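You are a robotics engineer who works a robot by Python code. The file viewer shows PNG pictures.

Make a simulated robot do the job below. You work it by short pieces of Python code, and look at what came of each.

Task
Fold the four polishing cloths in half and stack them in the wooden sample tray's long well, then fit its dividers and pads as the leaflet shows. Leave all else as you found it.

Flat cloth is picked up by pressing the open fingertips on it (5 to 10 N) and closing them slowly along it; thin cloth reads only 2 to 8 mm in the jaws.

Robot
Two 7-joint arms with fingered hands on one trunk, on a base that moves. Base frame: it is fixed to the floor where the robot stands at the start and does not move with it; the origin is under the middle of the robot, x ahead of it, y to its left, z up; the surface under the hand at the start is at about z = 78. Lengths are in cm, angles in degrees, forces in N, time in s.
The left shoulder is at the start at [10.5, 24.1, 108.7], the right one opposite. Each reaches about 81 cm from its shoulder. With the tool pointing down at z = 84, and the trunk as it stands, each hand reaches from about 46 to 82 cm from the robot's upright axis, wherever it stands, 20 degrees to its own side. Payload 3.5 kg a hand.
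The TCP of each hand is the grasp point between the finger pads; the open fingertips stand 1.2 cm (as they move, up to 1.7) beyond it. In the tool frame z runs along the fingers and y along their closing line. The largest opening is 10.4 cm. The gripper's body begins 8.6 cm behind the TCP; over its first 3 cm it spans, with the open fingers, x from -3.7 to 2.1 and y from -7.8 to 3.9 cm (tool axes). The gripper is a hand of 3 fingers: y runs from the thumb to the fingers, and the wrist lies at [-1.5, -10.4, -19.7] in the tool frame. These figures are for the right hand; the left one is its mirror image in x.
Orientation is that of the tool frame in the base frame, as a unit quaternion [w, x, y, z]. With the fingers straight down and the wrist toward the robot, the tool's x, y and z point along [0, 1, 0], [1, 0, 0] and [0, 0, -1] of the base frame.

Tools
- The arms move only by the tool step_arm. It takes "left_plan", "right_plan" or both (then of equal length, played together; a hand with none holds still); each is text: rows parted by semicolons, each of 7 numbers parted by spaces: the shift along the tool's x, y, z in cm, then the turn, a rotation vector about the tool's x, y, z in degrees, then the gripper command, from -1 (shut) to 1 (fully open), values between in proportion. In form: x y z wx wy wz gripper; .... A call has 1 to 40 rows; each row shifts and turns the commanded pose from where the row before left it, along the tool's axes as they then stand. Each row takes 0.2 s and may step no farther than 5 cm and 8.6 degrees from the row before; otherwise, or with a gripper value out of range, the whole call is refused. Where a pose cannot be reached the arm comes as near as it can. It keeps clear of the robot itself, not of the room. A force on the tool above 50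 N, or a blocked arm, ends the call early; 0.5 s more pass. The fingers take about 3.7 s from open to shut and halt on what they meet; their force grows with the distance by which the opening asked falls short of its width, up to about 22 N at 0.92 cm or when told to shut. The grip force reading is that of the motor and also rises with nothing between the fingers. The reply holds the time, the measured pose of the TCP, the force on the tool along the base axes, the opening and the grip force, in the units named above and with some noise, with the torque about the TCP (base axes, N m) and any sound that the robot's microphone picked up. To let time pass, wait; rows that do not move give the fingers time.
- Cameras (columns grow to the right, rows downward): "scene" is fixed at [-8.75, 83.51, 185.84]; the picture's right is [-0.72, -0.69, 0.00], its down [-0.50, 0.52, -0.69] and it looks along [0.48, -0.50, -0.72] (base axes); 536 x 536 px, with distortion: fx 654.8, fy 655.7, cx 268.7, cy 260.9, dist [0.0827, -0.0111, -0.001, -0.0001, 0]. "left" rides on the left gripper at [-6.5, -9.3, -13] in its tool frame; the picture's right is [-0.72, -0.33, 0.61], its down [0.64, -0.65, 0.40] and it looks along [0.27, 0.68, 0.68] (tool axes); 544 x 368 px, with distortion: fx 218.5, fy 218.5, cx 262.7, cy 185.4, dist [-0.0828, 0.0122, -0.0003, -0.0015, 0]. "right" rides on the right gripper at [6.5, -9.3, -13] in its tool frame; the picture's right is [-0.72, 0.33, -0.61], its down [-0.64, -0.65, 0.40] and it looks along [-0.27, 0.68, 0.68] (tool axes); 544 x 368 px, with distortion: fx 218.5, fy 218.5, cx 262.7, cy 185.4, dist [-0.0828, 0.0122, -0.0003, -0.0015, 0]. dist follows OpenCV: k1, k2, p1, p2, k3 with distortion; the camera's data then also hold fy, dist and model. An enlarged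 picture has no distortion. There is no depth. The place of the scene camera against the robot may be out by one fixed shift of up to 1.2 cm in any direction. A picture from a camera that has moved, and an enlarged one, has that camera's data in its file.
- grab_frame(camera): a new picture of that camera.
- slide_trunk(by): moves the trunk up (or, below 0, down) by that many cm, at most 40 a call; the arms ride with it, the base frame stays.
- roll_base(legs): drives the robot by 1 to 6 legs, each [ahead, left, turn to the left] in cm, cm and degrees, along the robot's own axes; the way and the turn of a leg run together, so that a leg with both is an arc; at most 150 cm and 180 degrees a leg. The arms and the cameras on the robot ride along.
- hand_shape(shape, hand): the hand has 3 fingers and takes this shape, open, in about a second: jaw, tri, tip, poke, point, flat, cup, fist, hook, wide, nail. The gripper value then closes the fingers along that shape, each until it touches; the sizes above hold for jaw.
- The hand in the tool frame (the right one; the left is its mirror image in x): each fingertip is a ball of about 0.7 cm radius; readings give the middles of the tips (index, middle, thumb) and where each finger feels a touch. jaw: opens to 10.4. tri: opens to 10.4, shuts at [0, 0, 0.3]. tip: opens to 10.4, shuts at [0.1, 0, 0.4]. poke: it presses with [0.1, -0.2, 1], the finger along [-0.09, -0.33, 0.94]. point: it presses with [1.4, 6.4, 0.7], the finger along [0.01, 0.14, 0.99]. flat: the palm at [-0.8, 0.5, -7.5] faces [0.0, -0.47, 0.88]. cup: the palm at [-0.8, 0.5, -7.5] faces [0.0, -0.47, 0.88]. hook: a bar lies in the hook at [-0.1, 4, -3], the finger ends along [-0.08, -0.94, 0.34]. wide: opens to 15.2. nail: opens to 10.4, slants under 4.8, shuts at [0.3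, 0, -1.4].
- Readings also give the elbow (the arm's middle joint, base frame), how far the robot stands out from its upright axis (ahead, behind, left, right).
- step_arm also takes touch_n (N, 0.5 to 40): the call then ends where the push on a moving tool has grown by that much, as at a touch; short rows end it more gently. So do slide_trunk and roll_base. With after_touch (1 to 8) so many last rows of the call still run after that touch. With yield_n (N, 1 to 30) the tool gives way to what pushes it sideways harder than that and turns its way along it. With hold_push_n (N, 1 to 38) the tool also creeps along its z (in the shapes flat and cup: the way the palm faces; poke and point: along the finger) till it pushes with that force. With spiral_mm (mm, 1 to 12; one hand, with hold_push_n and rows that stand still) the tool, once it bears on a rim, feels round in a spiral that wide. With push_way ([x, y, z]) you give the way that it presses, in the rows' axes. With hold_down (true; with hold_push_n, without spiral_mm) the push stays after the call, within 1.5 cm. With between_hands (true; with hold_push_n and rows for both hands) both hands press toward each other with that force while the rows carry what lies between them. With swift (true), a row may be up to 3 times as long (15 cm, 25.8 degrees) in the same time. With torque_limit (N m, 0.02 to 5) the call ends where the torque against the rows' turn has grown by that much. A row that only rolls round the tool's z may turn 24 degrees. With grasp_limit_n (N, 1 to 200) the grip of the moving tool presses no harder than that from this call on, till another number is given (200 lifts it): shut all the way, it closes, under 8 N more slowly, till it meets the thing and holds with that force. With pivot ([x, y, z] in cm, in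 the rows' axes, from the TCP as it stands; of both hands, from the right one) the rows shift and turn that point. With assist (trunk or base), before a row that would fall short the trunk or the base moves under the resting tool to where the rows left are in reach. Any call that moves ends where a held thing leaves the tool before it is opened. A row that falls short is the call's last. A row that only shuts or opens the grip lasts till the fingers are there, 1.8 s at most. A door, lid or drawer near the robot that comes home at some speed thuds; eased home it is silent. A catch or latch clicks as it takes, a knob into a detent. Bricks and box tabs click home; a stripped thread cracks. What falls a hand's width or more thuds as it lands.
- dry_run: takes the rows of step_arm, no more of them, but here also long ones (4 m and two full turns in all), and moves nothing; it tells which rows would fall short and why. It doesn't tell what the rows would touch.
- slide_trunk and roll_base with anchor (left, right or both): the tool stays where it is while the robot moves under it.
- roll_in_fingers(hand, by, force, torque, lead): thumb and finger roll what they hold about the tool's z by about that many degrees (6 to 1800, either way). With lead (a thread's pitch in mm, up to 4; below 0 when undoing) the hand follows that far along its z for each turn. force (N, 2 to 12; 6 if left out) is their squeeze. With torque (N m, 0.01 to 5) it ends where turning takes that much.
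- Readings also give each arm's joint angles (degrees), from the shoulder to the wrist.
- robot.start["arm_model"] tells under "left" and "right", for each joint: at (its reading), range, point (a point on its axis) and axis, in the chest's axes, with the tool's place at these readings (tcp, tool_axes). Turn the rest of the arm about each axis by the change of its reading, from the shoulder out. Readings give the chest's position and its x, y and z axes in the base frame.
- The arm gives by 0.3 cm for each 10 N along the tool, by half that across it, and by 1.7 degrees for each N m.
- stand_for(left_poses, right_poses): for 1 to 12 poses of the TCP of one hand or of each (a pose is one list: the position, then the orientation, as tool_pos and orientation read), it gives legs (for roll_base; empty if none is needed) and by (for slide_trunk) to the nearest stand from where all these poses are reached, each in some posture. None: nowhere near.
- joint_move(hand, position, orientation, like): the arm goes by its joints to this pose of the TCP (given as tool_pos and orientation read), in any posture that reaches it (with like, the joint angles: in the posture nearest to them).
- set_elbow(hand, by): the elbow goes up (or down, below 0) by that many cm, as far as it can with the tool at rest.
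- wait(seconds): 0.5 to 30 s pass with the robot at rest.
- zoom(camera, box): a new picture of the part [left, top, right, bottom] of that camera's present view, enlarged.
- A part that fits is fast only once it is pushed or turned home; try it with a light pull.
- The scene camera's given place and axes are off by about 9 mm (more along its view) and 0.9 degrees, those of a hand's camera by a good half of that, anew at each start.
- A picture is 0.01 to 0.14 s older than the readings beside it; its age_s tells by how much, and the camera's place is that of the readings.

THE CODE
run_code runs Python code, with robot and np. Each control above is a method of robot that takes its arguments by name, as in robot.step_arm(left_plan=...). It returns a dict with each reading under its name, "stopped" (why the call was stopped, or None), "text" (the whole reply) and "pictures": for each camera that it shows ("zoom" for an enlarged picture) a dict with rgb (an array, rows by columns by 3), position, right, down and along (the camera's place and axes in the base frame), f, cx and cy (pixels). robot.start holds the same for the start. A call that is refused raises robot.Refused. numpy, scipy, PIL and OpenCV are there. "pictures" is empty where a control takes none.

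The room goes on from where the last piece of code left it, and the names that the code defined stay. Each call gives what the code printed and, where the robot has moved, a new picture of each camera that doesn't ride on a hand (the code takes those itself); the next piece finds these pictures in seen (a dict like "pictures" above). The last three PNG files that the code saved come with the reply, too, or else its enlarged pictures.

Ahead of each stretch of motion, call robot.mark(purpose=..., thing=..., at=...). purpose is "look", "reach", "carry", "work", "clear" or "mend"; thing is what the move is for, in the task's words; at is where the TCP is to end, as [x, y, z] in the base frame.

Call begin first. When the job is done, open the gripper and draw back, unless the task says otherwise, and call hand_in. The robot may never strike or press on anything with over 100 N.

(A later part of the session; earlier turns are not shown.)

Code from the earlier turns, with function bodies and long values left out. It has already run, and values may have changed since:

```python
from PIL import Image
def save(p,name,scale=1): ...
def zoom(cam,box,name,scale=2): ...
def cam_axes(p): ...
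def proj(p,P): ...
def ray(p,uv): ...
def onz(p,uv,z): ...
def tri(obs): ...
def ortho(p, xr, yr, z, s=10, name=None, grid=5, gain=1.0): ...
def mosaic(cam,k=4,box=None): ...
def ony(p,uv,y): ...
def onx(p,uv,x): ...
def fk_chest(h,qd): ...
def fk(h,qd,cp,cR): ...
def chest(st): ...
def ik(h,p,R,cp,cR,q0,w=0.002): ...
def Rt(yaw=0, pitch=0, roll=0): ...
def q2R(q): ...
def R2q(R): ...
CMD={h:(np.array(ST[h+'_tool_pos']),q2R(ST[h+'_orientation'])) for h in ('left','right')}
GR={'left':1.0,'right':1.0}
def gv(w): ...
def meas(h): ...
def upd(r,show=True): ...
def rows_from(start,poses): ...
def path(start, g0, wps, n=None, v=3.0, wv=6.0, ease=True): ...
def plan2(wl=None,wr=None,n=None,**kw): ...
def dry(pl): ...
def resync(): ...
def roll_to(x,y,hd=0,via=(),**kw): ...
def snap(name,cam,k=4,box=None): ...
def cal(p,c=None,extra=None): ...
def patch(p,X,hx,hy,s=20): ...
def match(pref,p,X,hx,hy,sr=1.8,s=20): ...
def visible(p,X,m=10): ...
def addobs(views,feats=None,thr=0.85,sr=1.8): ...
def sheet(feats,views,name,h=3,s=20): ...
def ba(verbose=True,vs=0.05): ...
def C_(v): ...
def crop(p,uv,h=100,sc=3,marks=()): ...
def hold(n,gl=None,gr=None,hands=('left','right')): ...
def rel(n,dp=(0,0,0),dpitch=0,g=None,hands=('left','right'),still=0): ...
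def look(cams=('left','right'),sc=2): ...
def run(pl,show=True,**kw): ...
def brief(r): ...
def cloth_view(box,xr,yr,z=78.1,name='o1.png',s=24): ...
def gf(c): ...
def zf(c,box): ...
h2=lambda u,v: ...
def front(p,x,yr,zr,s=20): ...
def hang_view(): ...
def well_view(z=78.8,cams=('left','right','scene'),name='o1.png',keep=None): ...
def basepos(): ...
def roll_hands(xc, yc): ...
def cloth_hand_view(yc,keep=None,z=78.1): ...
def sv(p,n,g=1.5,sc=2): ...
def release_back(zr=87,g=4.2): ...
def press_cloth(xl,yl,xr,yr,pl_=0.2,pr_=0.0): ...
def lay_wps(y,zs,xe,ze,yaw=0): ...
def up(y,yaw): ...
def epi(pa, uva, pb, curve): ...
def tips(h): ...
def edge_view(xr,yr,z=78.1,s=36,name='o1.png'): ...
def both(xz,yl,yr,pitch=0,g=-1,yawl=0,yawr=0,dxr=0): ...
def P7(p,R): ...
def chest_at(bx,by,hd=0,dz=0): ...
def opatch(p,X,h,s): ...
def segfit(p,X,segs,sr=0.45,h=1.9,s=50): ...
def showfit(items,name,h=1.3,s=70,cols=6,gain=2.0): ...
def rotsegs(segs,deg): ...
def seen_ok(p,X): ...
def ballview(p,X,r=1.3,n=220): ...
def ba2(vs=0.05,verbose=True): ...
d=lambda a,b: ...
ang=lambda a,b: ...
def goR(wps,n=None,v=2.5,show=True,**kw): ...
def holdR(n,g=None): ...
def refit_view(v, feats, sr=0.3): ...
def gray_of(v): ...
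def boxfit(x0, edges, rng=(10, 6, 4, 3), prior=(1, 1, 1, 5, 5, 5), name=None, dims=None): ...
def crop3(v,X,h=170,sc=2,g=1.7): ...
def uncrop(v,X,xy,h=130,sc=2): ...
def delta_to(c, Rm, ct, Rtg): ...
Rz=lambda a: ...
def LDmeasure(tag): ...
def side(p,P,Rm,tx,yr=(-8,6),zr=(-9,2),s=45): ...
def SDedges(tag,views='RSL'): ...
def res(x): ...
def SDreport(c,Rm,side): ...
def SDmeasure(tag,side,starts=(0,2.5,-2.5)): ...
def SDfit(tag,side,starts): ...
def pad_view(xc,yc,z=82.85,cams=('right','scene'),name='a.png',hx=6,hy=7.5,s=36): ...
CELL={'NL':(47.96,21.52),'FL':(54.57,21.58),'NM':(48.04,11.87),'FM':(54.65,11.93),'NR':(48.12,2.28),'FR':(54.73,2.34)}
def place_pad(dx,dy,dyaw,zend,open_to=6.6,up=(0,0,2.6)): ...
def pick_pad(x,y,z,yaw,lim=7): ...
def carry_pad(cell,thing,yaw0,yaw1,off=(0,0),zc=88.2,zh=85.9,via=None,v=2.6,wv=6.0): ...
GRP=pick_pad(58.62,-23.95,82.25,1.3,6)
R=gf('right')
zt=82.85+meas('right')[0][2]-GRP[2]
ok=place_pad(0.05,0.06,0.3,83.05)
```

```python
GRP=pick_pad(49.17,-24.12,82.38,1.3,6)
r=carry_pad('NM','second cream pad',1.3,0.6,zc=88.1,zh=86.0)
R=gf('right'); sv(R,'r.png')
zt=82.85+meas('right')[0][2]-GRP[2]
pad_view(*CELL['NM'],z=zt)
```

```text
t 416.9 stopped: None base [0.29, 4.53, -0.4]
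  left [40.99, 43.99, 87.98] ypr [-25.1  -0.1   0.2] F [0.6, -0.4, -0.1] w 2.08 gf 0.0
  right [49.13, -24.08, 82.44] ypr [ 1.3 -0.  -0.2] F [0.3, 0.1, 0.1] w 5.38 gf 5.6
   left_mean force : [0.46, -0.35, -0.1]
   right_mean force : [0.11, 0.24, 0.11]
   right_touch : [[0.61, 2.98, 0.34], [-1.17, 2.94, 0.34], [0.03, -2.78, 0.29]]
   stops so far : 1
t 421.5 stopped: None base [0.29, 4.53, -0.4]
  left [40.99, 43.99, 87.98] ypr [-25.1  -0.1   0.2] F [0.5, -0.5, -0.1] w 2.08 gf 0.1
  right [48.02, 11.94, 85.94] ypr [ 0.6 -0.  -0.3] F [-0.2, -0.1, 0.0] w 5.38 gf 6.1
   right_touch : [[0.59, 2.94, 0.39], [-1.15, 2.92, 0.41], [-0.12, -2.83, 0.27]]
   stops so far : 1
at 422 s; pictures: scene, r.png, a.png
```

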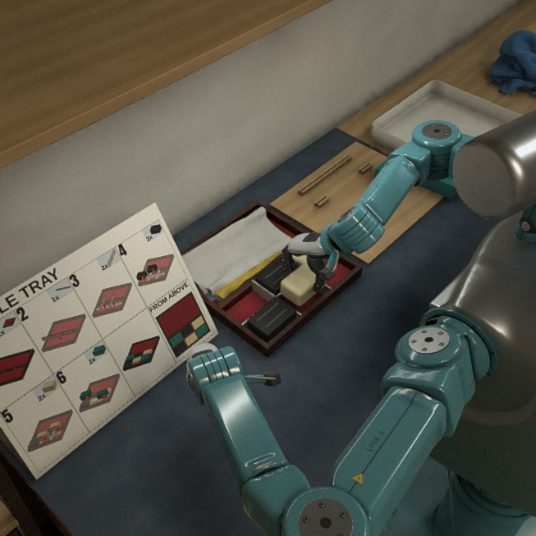

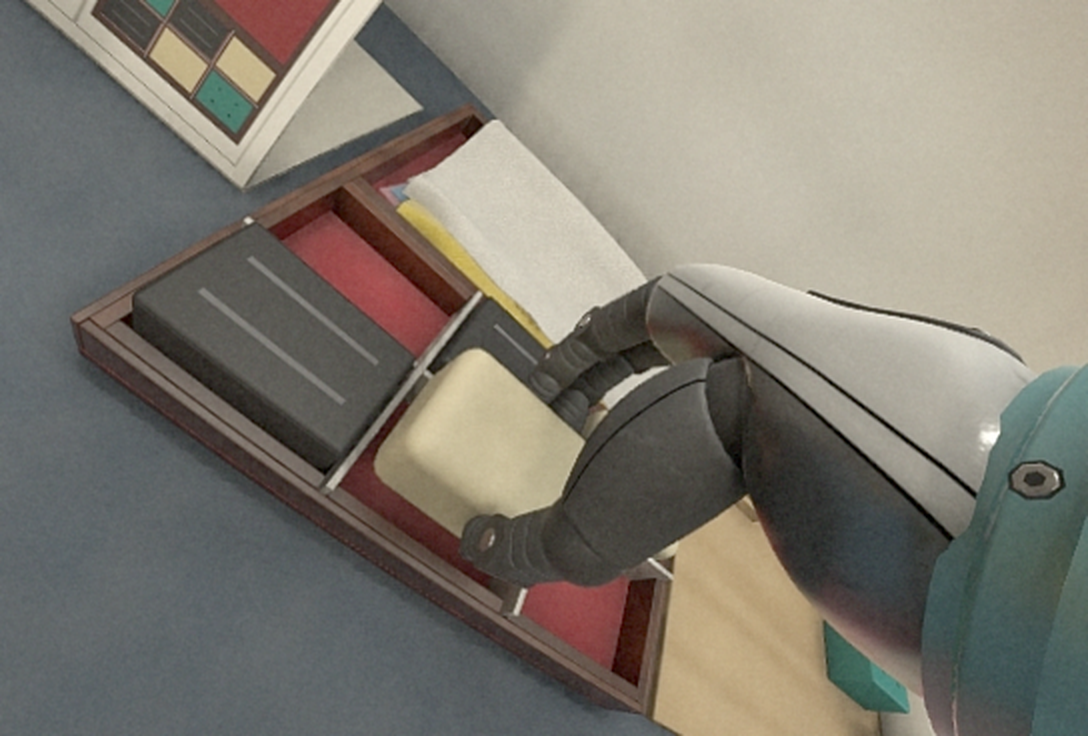

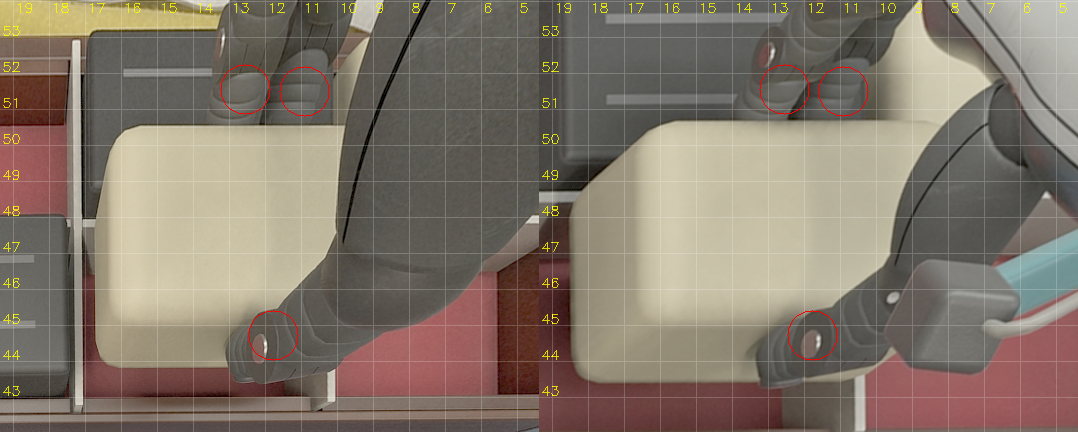

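```python
ok=place_pad(-0.13,0.0,0.4,84.05,open_to=6.3,up=(0,0,1.8))
pad_view(*CELL['NM'],name='b.png')
R=gf('right'); sv(R,'r.png')
```

```text
t 423.1 stopped: None base [0.29, 4.53, -0.4]
  left [40.99, 43.99, 87.98] ypr [-25.1  -0.1   0.2] F [0.6, -0.3, -0.1] w 2.08 gf 0.1
  right [47.87, 11.92, 84.03] ypr [ 0.6 -0.1 -0.2] F [-0.1, 0.2, 0.2] w 5.38 gf 5.9
   right_touch : [[0.61, 3.11, 0.38], [-1.17, 3.02, 0.44], [0.02, -2.8, 0.33]]
   stops so far : 1
t 425.3 stopped: None base [0.29, 4.53, -0.4]
  left [40.99, 44.0, 87.97] ypr [-25.   -0.1   0.2] F [0.6, -0.4, -0.1] w 2.08 gf 0.0
  right [47.87, 11.95, 85.87] ypr [ 1.1 -0.  -0.2] F [-0.2, 0.3, -0.2] w 6.27 gf 0.0
   stops so far : 1
at 425 s; pictures: scene, b.png, r.png
```

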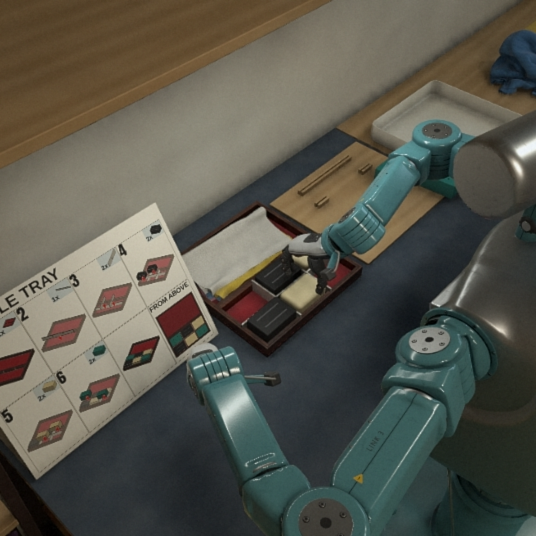

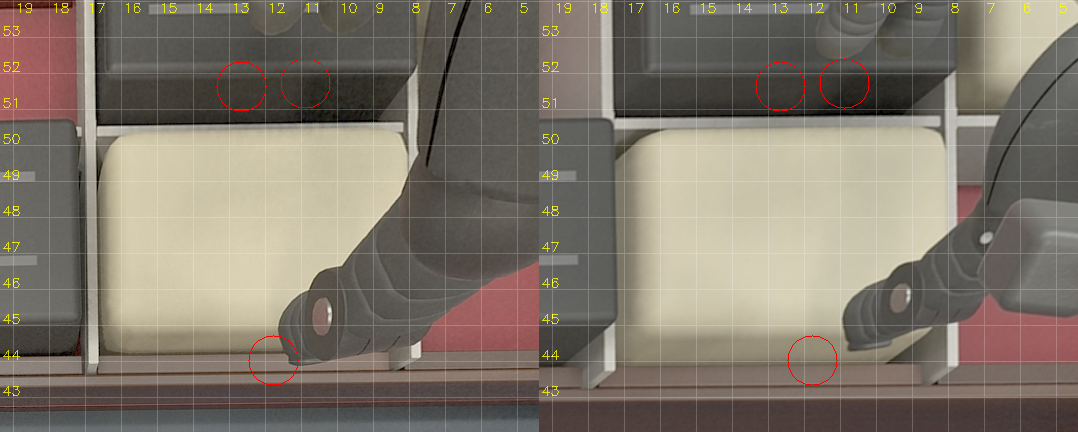

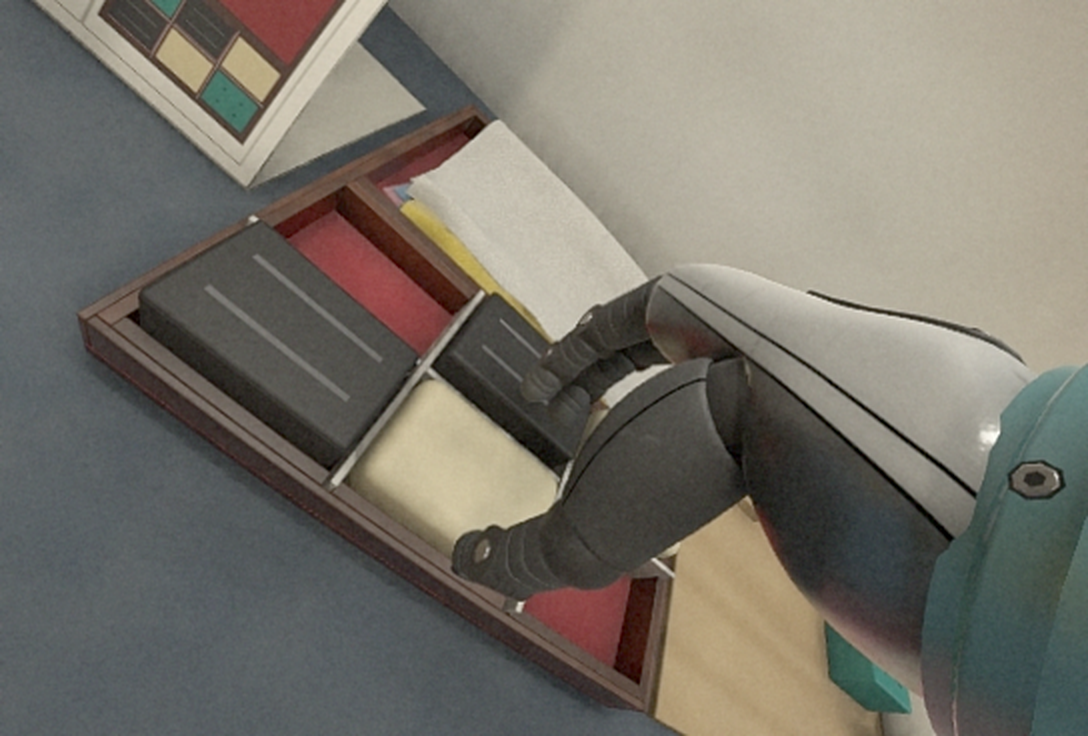

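```python
pad_view(53,12,hx=8,name='a.png')
snap('L19','left',4,[230,0,480,140]); sv(C_('L19'),'b.png',1.9,1)
```

```text
at 425 s; pictures: a.png, b.png
```

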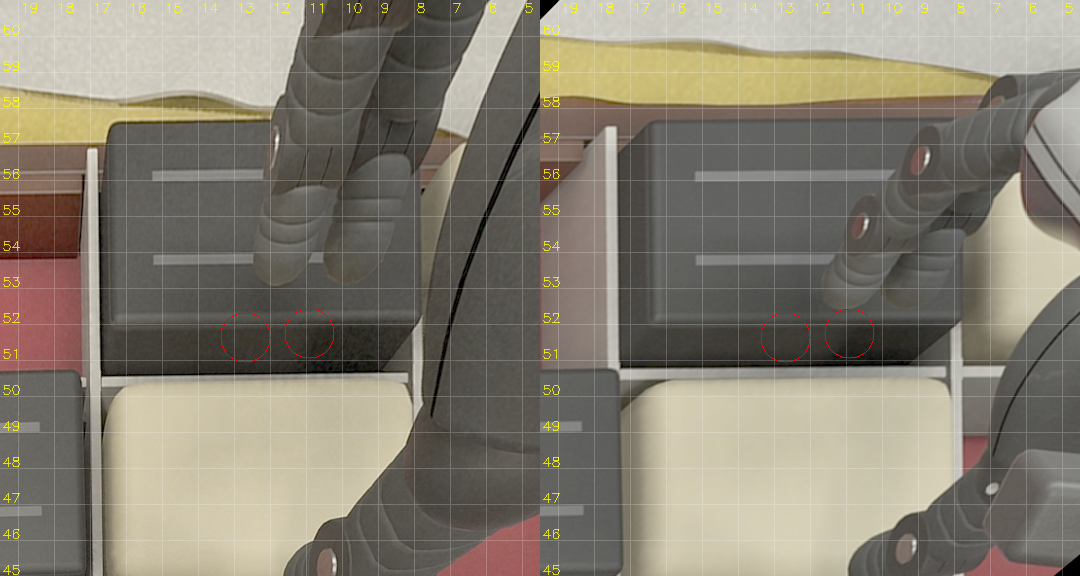

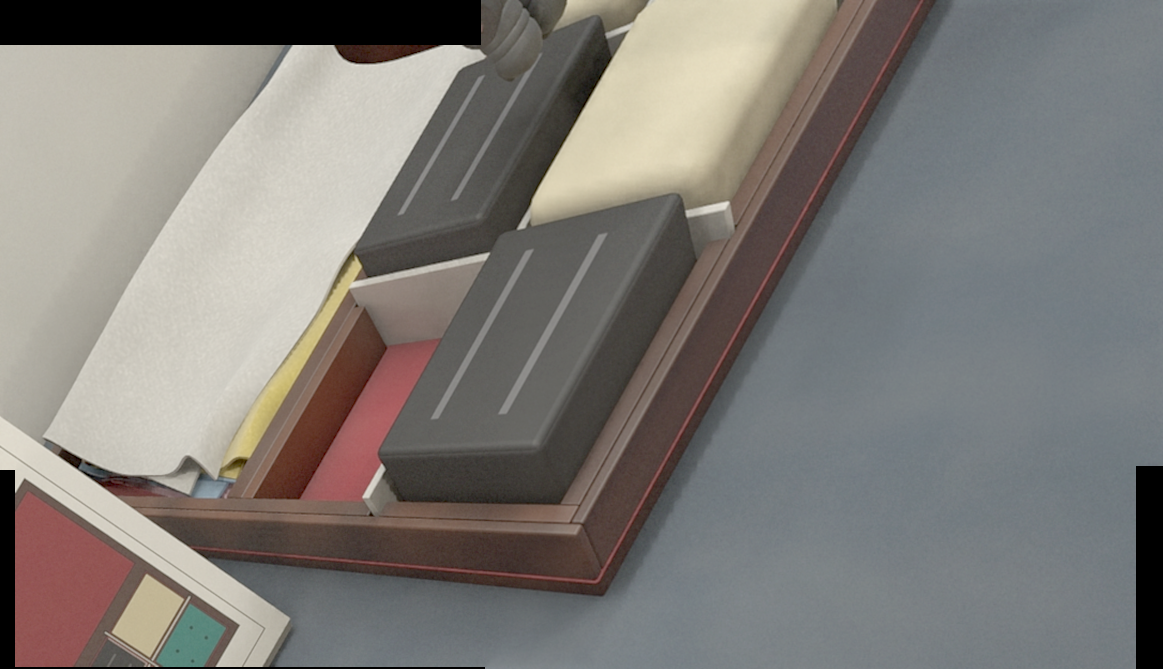

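```python
robot.mark(purpose="reach",thing="green pad",at=[58.95,-35.25,82.6])
G0=gv(6.7)
r=goR([((49,7,86.8),Rt(1),G0),((54,-14,87.2),Rt(1.2),G0),((58.4,-32,86.3),Rt(1.3),G0),((58.97,-35.25,84.8),Rt(1.3),G0)],v=3.3)
pad_view(58.5,-35.5)
R=gf('right'); sv(R,'r.png'); snap('R20','right',4); snap('S20','scene',6,[380,70,536,260]); sv(C_('S20'),'b.png',1.3,1)
```

```text
t 429.5 stopped: None base [0.29, 4.53, -0.4]
  left [40.99, 43.99, 87.99] ypr [-25.1  -0.1   0.2] F [0.4, -0.5, 0.1] w 2.08 gf 0.0
  right [58.92, -35.24, 84.83] ypr [ 1.2 -0.2 -0.2] F [-0.2, 0.6, -0.1] w 6.67 gf 0.1
   stops so far : 1
at 430 s; pictures: scene, a.png, r.png, b.png
```

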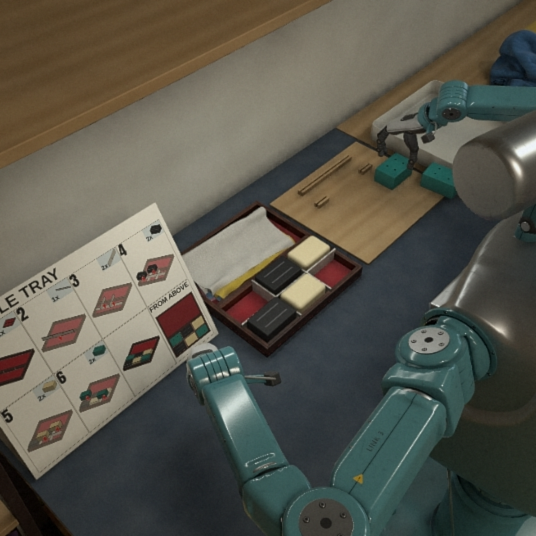

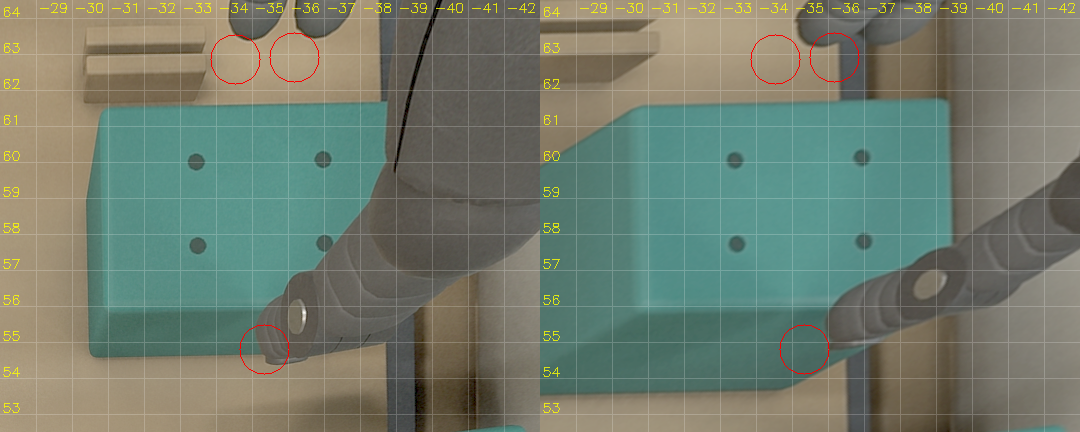

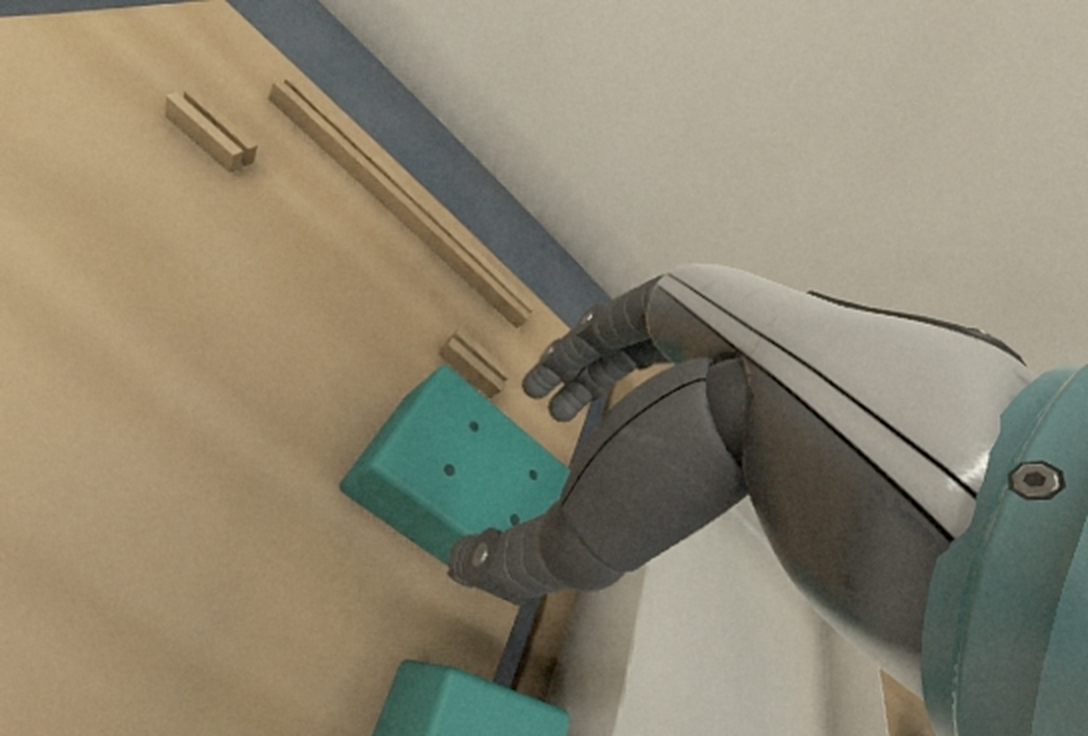

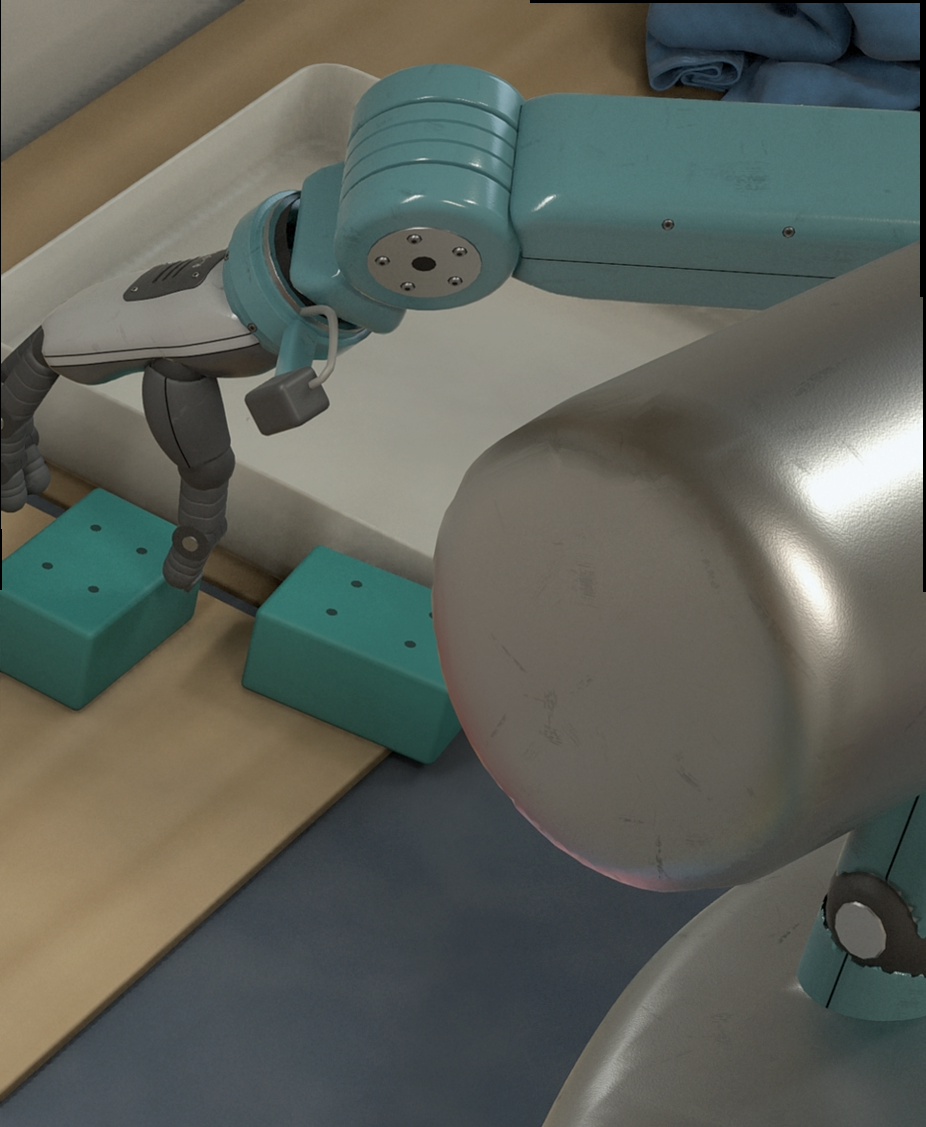

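```python
S_=C_('S20')
for z in(80,81,82,83,84):
    print(z,[onz(R,h2(*uv),z)[:2].round(1) for uv in[(645,570),(615,735)]],[onz(S_,uv,z)[:2].round(1) for uv in[(250,462),(425,555)]])
GRP=pick_pad(58.93,-35.24,82.55,1.2,7)
r=carry_pad('FL','green pad',1.2,0.5,zc=88.3,zh=86.3,v=2.9)
R=gf('right'); sv(R,'r.png')
zt=82.85+meas('right')[0][2]-GRP[2]
pad_view(*CELL['FL'],z=zt)
```

```text
80 [array([ 62., -48.]), array([ 53.5, -48.3])] [array([ 59.9, -49. ]), array([ 50.6, -48.6])]
81 [array([ 61.3, -46.9]), array([ 53.3, -47.2])] [array([ 59.2, -47.7]), array([ 50. , -47.4])]
82 [array([ 60.6, -45.9]), array([ 53. , -46.1])] [array([ 58.6, -46.4]), array([ 49.5, -46.1])]
83 [array([ 59.9, -44.8]), array([ 52.8, -45. ])] [array([ 57.9, -45.2]), array([ 48.9, -44.9])]
84 [array([ 59.2, -43.7]), array([ 52.6, -43.9])] [array([ 57.3, -43.9]), array([ 48.3, -43.6])]
t 433.0 stopped: None base [0.29, 4.53, -0.4]
  left [40.99, 43.99, 87.98] ypr [-25.1  -0.1   0.2] F [0.4, -0.4, 0.1] w 2.08 gf 0.0
  right [58.92, -35.23, 82.58] ypr [ 1.2 -0.1 -0.2] F [-0.2, 0.4, 0.1] w 5.35 gf 7.3
   left_mean force : [0.46, -0.54, 0.09]
   right_mean force : [-0.06, 0.38, 0.12]
   right_touch : [[0.52, 2.9, 0.46], [-1.13, 2.96, 0.37], [0.01, -2.9, 0.29]]
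   stops so far : 1
t 439.0 stopped: None base [0.29, 4.53, -0.4]
  left [40.99, 43.99, 87.98] ypr [-25.1  -0.1   0.2] F [0.5, -0.6, 0.2] w 2.08 gf 0.1
  right [54.47, 21.6, 86.27] ypr [ 0.6  0.2 -0.1] F [-0.2, 0.6, 0.1] w 5.31 gf 7.2
   right_touch : [[0.51, 2.94, 0.43], [-1.12, 2.9, 0.39], [-0.05, -2.95, 0.33]]
   stops so far : 1
at 439 s; pictures: scene, r.png, a.png
```

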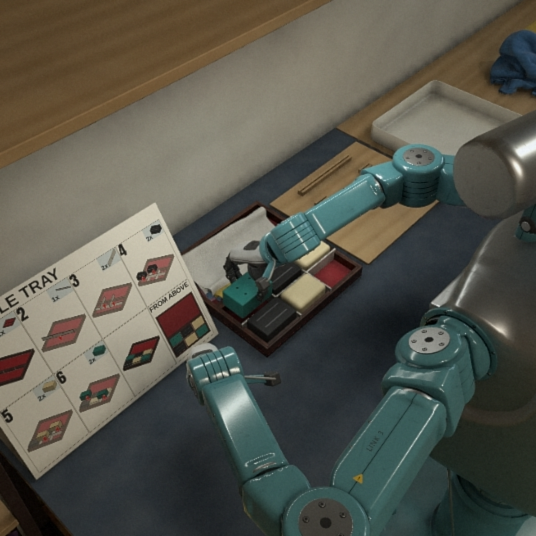

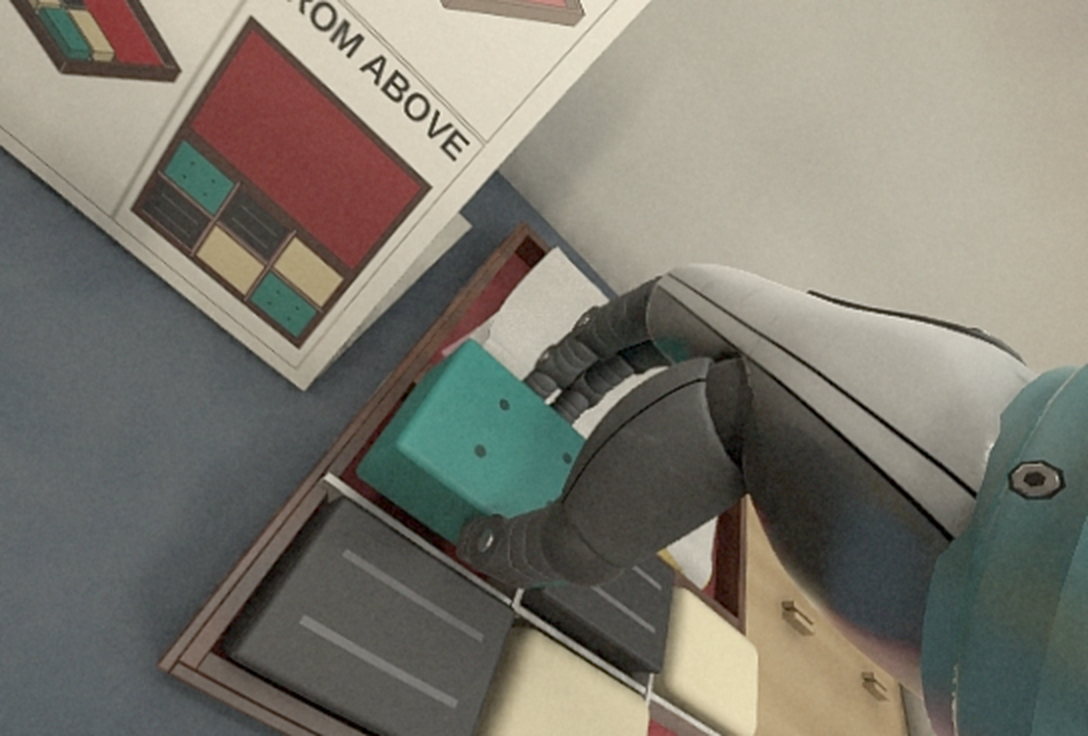

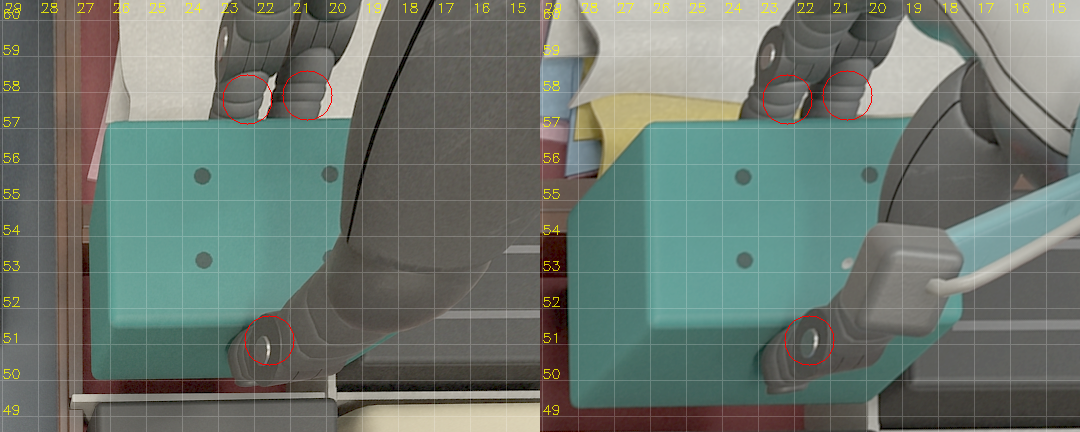

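```python
ok=place_pad(0.05,-0.07,-0.2,84.25,open_to=6.3,up=(0,0,1.8))
pad_view(*CELL['FL'],name='b.png')
if ok:
    robot.mark(purpose="reach",thing="second green pad",at=[48.2,-40.5,82.5])
    G0=gv(9.8)
    pl=plan2(None,[((54,15,87.3),Rt(1),gv(7)),((51,-12,87.5),Rt(4),gv(8.5)),((48.5,-36.5,86.8),Rt(7.4),G0),((48.2,-40.4,85.2),Rt(7.7),G0)],v=3.4)
    dry(pl); r=run(pl)
    print(r['right_fingertips'])
    pad_view(48.2,-41,hx=7.5)
    R=gf('right'); sv(R,'r.png')
```

```text
t 440.7 stopped: None base [0.29, 4.53, -0.4]
  left [40.99, 43.99, 87.99] ypr [-25.1  -0.1   0.2] F [0.7, -0.6, 0.2] w 2.08 gf 0.1
  right [54.52, 21.51, 84.24] ypr [ 0.1 -0.2 -0.4] F [-0.1, 0.4, -0.1] w 5.31 gf 6.2
   right_touch : [[0.59, 2.86, 0.34], [-1.13, 2.92, 0.36], [-0.03, -2.92, 0.26]]
   stops so far : 1
t 442.9 stopped: None base [0.29, 4.53, -0.4]
  left [40.99, 43.99, 87.98] ypr [-25.1  -0.1   0.2] F [0.3, -0.5, 0.1] w 2.08 gf 0.1
  right [54.51, 21.53, 86.08] ypr [ 0.2 -0.1 -0.4] F [0.0, 0.2, -0.5] w 6.3 gf 0.1
   stops so far : 1
every row is in reach
right fingertips at the last pose, as now bent (base frame): [[52.2, -39.3, 84.5], [52.5, -40.9, 84.5], [44.6, -40.9, 84.6]]
t 448.4 stopped: None base [0.29, 4.53, -0.4]
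  left [40.99, 43.99, 87.98] ypr [-25.1  -0.1   0.2] F [0.4, -0.7, 0.1] w 2.08 gf 0.0
  right [48.4, -40.41, 84.85] ypr [8.1 0.1 0.4] F [-0.2, 0.3, -0.3] w 9.77 gf 0.0
   stops so far : 1
[[0.6, 5.59, 0.36], [-1.17, 5.62, 0.38], [0.05, -5.68, 0.14]]
at 448 s; pictures: scene, b.png, a.png, r.png
```

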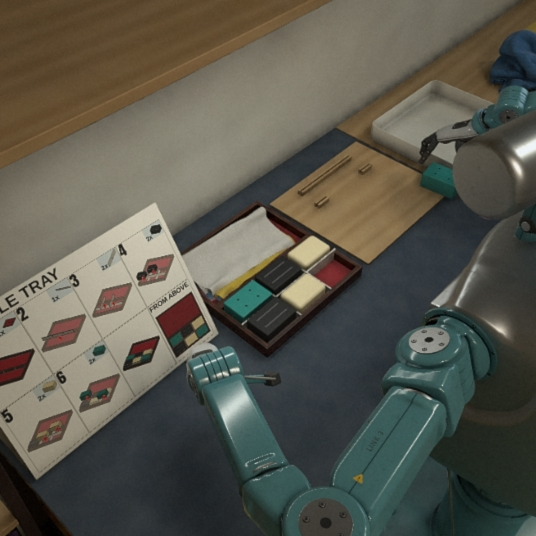

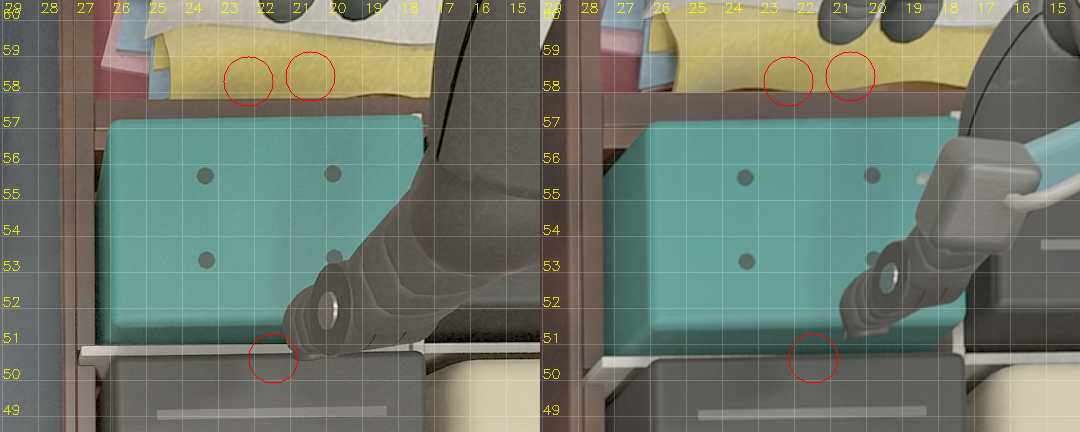

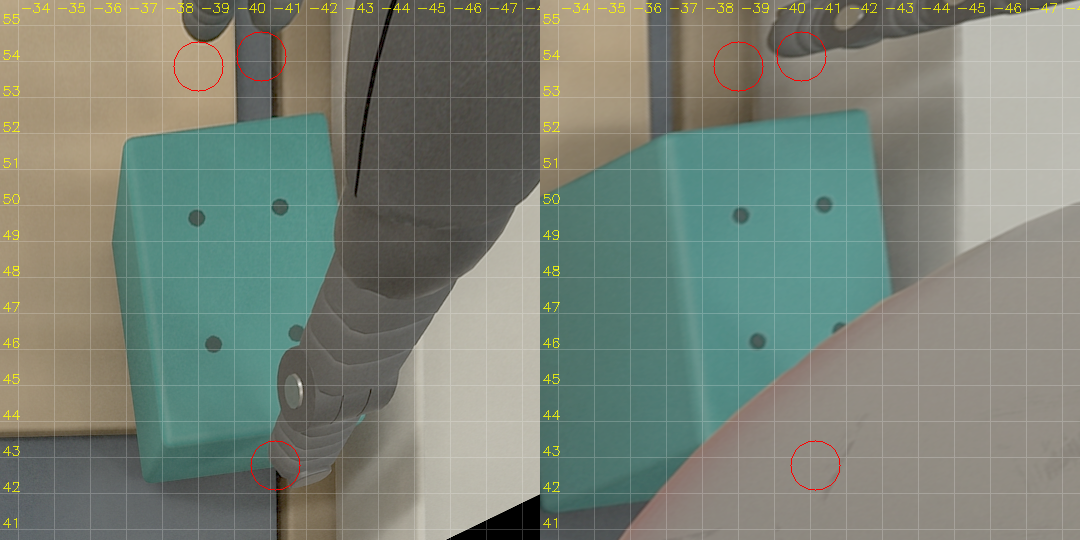

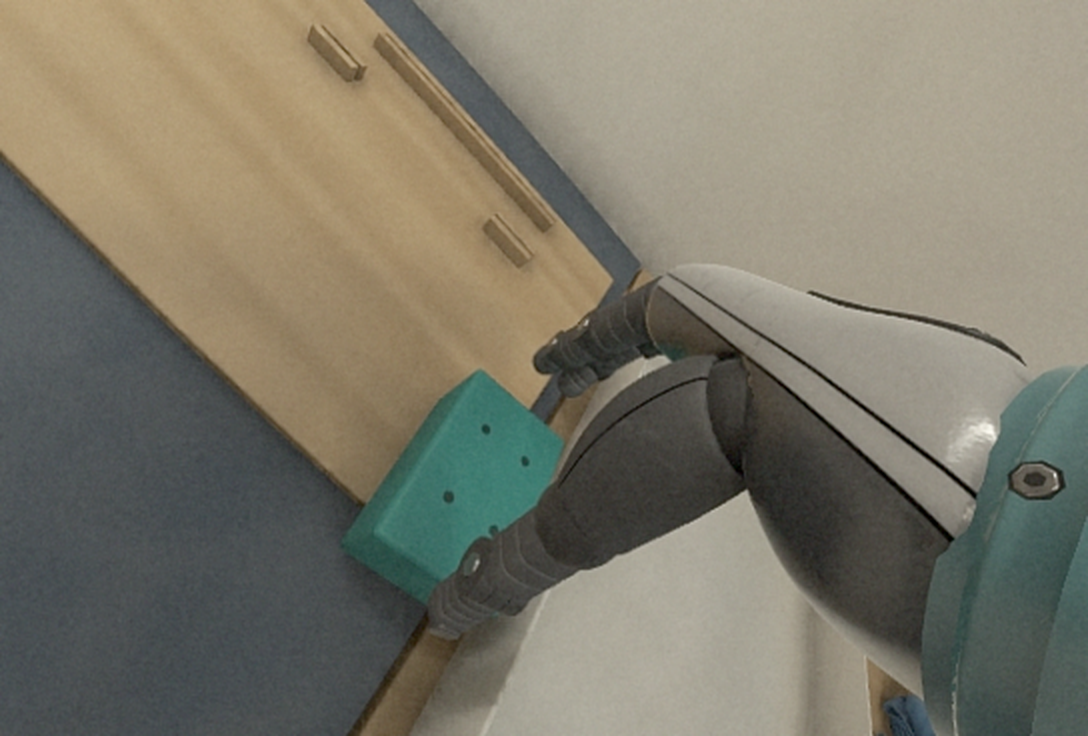

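```python
print(CELL)
print(meas('right'), CMD, GR)
```

```text
{'NL': (47.96, 21.52), 'FL': (54.57, 21.58), 'NM': (48.04, 11.87), 'FM': (54.65, 11.93), 'NR': (48.12, 2.28), 'FR': (54.73, 2.34)}
(array([ 48.4 , -40.41,  84.85]), array([[-0.14,  0.99,  0.  ],
       [ 0.99,  0.14,  0.01],
       [ 0.01,  0.  , -1.  ]])) {'left': (array([41., 44., 88.]), array([[ 0.42,  0.91,  0.  ],
       [ 0.91, -0.42, -0.  ],
       [-0.  ,  0.  , -1.  ]])), 'right': (array([ 48.4 , -40.41,  84.85]), array([[-0.14,  0.99,  0.  ],
       [ 0.99,  0.14,  0.01],
       [ 0.01,  0.  , -1.  ]]))} {'left': -0.5769230769230769, 'right': 0.8846153846153846}
at 448 s; pictures: none, as the robot has not moved
```

```python
pad_view(48.05,-40.35,z=82.85,hx=8,hy=7.5)
print(tips('right'))
S_=gf('right'); Image.fromarray(S_['rgb']).resize((1088,736)).save('b.png')
```

```text
[array([ 53.85, -39.02,  84.5 ]), array([ 54.13, -40.77,  84.47]), array([ 42.77, -41.16,  84.7 ])]
at 448 s; pictures: a.png, b.png
```

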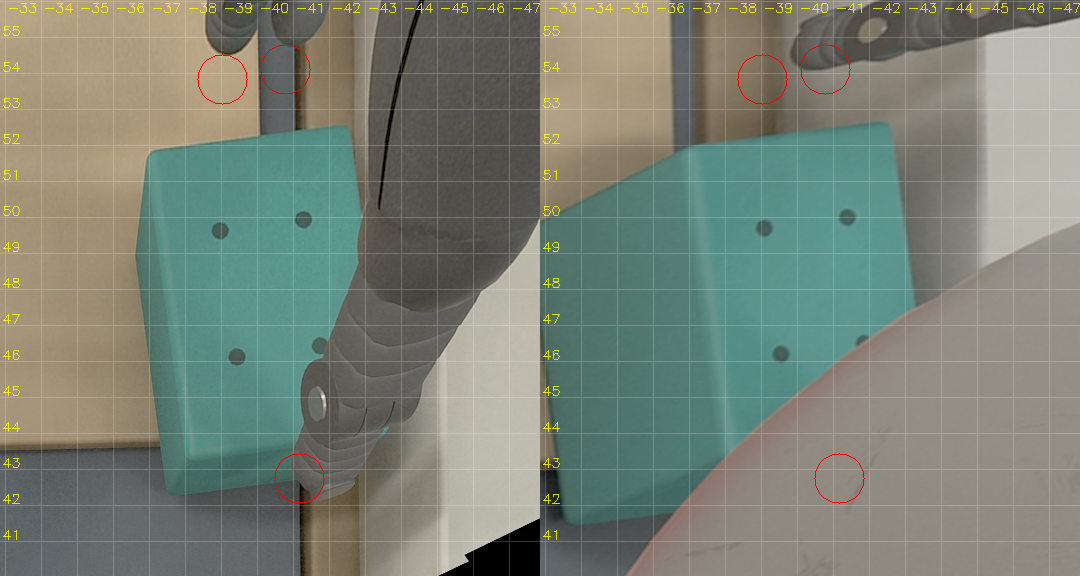

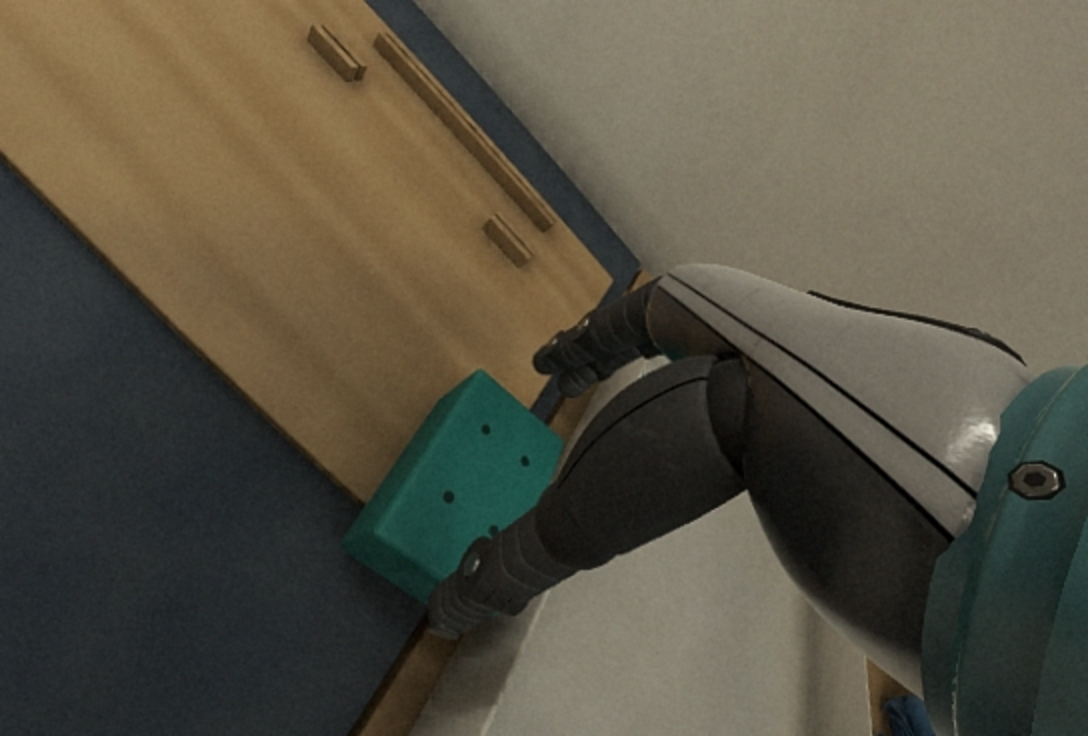

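```python
robot.mark(purpose="reach",thing="second green pad",at=[48.1,-40.3,82.55])
r=goR([((48.15,-40.33,84.0),Rt(7.7),gv(9.8)),((48.1,-40.3,82.55),Rt(7.6),gv(9.8))],n=5,show=True,touch_n=5)
if not r['stopped']:
    r=run(rel(3,g=gv(7.5),still=2,hands=('right',)),grasp_limit_n=7)
    print(r['text'])
    pad_view(48.05,-40.35,z=82.85,hx=8,hy=7.5)
gripz=meas('right')[0][2]; print(gripz,tips('right'))
```

```text
t 449.9 stopped: None base [0.29, 4.53, -0.4]
  left [40.99, 43.99, 87.98] ypr [-25.1  -0.1   0.2] F [0.6, -0.8, 0.1] w 2.08 gf 0.1
  right [48.19, -40.29, 82.5] ypr [ 7.5 -0.1 -0.2] F [-0.2, 0.5, -0.3] w 9.77 gf 0.0
   stops so far : 1
t 451.3 stopped: None base [0.29, 4.53, -0.4]
  left [40.99, 43.99, 87.98] ypr [-25.1  -0.1   0.2] F [0.5, -0.6, 0.1] w 2.08 gf 0.1
  right [48.2, -40.3, 82.53] ypr [ 7.5 -0.  -0.3] F [-0.1, 0.5, -0.2] w 9.07 gf 7.1
   left_mean force : [0.45, -0.59, 0.27]
   right_mean force : [-0.14, 0.44, -0.07]
   right_touch : [[0.57, 4.41, -0.14], [-1.11, 4.34, 0.37], [0.11, -4.26, -0.55]]
   stops so far : 1
t: 451.3
left_tool_pos: [40.99, 43.99, 87.98]
left_orientation: [-0.002, 0.844, 0.537, 0.001]
left_ft_force: [0.5, -0.6, 0.1]
left_mean force: [0.45, -0.59, 0.27]
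left_ft_torque: [0.1, 0.09, 0.01]
left_grip_width: 2.08
left_finger_force: 0.1
left_shape: jaw
left_fingertips: [[-0.58, 1.79, 0.37], [1.03, 1.8, 0.41], [-0.01, -1.94, 0.26]]
left_joint angles: [81.2, 106.3, -74.1, 128.9, 92.3, -44.9, -2.1]
left_elbow: [5.8, 58.1, 111.7]
right_tool_pos: [48.2, -40.3, 82.53]
right_orientation: [0.002, 0.659, 0.752, -0.002]
right_ft_force: [-0.1, 0.5, -0.2]
right_mean force: [-0.14, 0.44, -0.07]
right_ft_torque: [-0.08, -0.03, -0.03]
right_grip_width: 9.07
right_finger_force: 7.1
right_shape: jaw
right_fingertips: [[0.7, 5.0, 0.59], [-1.09, 5.04, 0.42], [0.01, -5.03, 0.36]]
right_touch: [[0.57, 4.41, -0.14], [-1.11, 4.34, 0.37], [0.11, -4.26, -0.55]]
right_joint angles: [91.3, 93.2, -90.8, 113.7, 73.1, -42.1, 19.5]
right_elbow: [11.6, -50.0, 108.5]
right joints allow a turn about the tool's z of: [150.0, -180.0]
trunk travel left (down, up): [-18.6, 56.8]
robot x, y, heading: [0.29, 4.53, -0.4]
stands out: [56.0, 24.0, 60.0, 60.0]
chest position: [8.73, 4.31, 109.22]
chest axes: [[0.9717, -0.0033, -0.2364], [0.0034, 1.0, 0.0], [0.2364, -0.0008, 0.9717]]
stops so far: 1
82.53 [array([ 53.07, -38.95,  81.93]), array([ 53.34, -40.72,  82.11]), array([ 43.21, -40.95,  82.17])]
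at 451 s; pictures: scene, a.png
```

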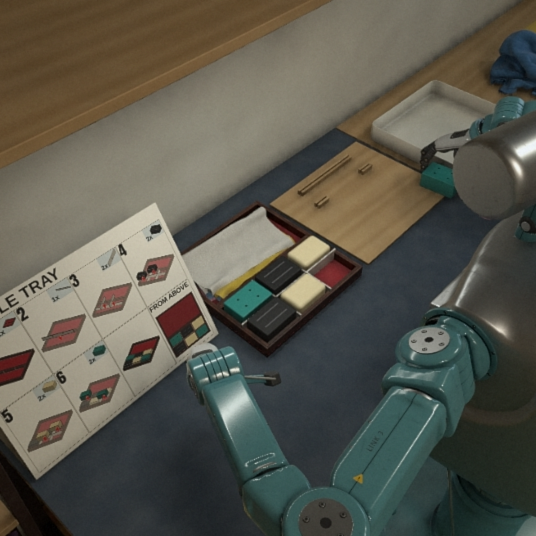

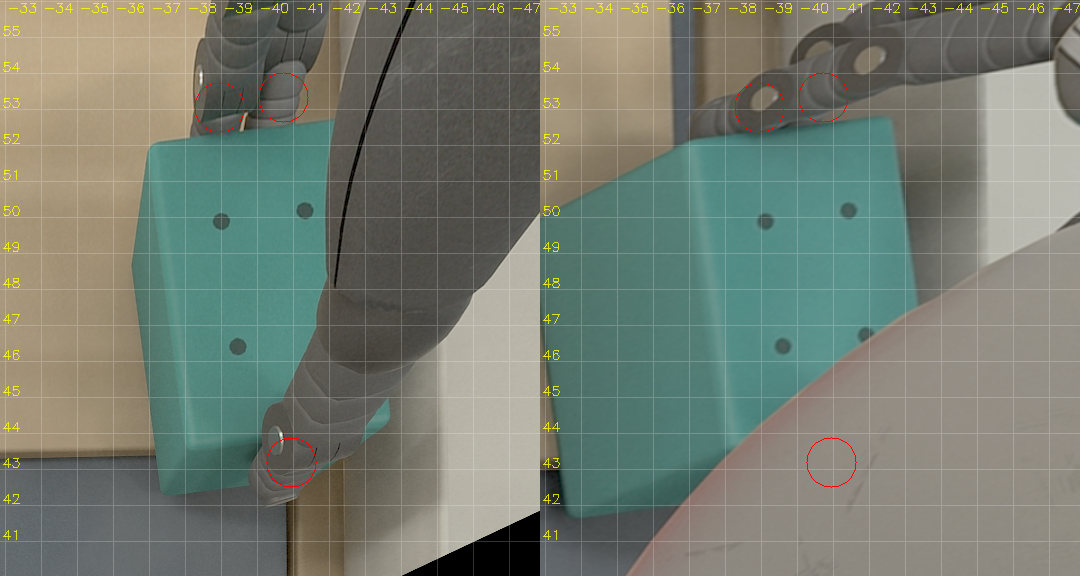

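```python
r=carry_pad('NR','second green pad',7.6,90.45,off=(-0.09,-0.09),zc=88.3,zh=86.4)
if r is not None:
    print(r['text'])
    z=82.85+meas('right')[0][2]-gripz
    pad_view(*CELL['NR'],z=z)
    S_=gf('right'); Image.fromarray(S_['rgb']).resize((1088,736)).save('b.png')
```

```text
t 456.5 stopped: None base [0.29, 4.53, -0.4]
  left [41.0, 43.99, 87.97] ypr [-25.1  -0.1   0.2] F [0.4, -0.3, 0.2] w 2.08 gf 0.1
  right [48.22, 2.21, 86.33] ypr [90.3 -0.2 -0.1] F [0.0, 0.2, -0.2] w 9.01 gf 7.3
   right_touch : [[0.59, 4.42, -0.2], [-1.15, 4.38, 0.47], [0.04, -4.3, -0.39]]
   stops so far : 1
t: 456.5
left_tool_pos: [41.0, 43.99, 87.97]
left_orientation: [-0.002, 0.844, 0.537, 0.001]
left_ft_force: [0.4, -0.3, 0.2]
left_ft_torque: [0.08, 0.08, 0.0]
left_grip_width: 2.08
left_finger_force: 0.1
left_shape: jaw
left_fingertips: [[-0.58, 1.79, 0.37], [1.03, 1.8, 0.41], [-0.01, -1.94, 0.26]]
left_joint angles: [81.2, 106.2, -74.2, 128.8, 92.2, -44.8, -2.0]
left_elbow: [5.8, 58.1, 111.7]
right_tool_pos: [48.22, 2.21, 86.33]
right_orientation: [0.001, -0.003, 1.0, -0.002]
right_ft_force: [0.0, 0.2, -0.2]
right_ft_torque: [-0.03, 0.0, -0.03]
right_grip_width: 9.01
right_finger_force: 7.3
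right_shape: jaw
right_fingertips: [[0.7, 5.0, 0.59], [-1.09, 5.04, 0.42], [0.01, -5.03, 0.36]]
right_touch: [[0.59, 4.42, -0.2], [-1.15, 4.38, 0.47], [0.04, -4.3, -0.39]]
right_joint angles: [95.9, 31.8, -85.1, 102.2, 98.0, -57.9, -24.5]
right_elbow: [37.5, -33.3, 105.4]
right joints allow a turn about the tool's z of: [180.0, -150.0]
trunk travel left (down, up): [-18.6, 56.8]
robot x, y, heading: [0.29, 4.53, -0.4]
stands out: [54.0, 24.0, 60.0, 44.0]
chest position: [8.73, 4.31, 109.27]
chest axes: [[0.9718, -0.0033, -0.236], [0.0034, 1.0, 0.0], [0.236, -0.0008, 0.9718]]
stops so far: 1
at 456 s; pictures: scene, a.png, b.png
```

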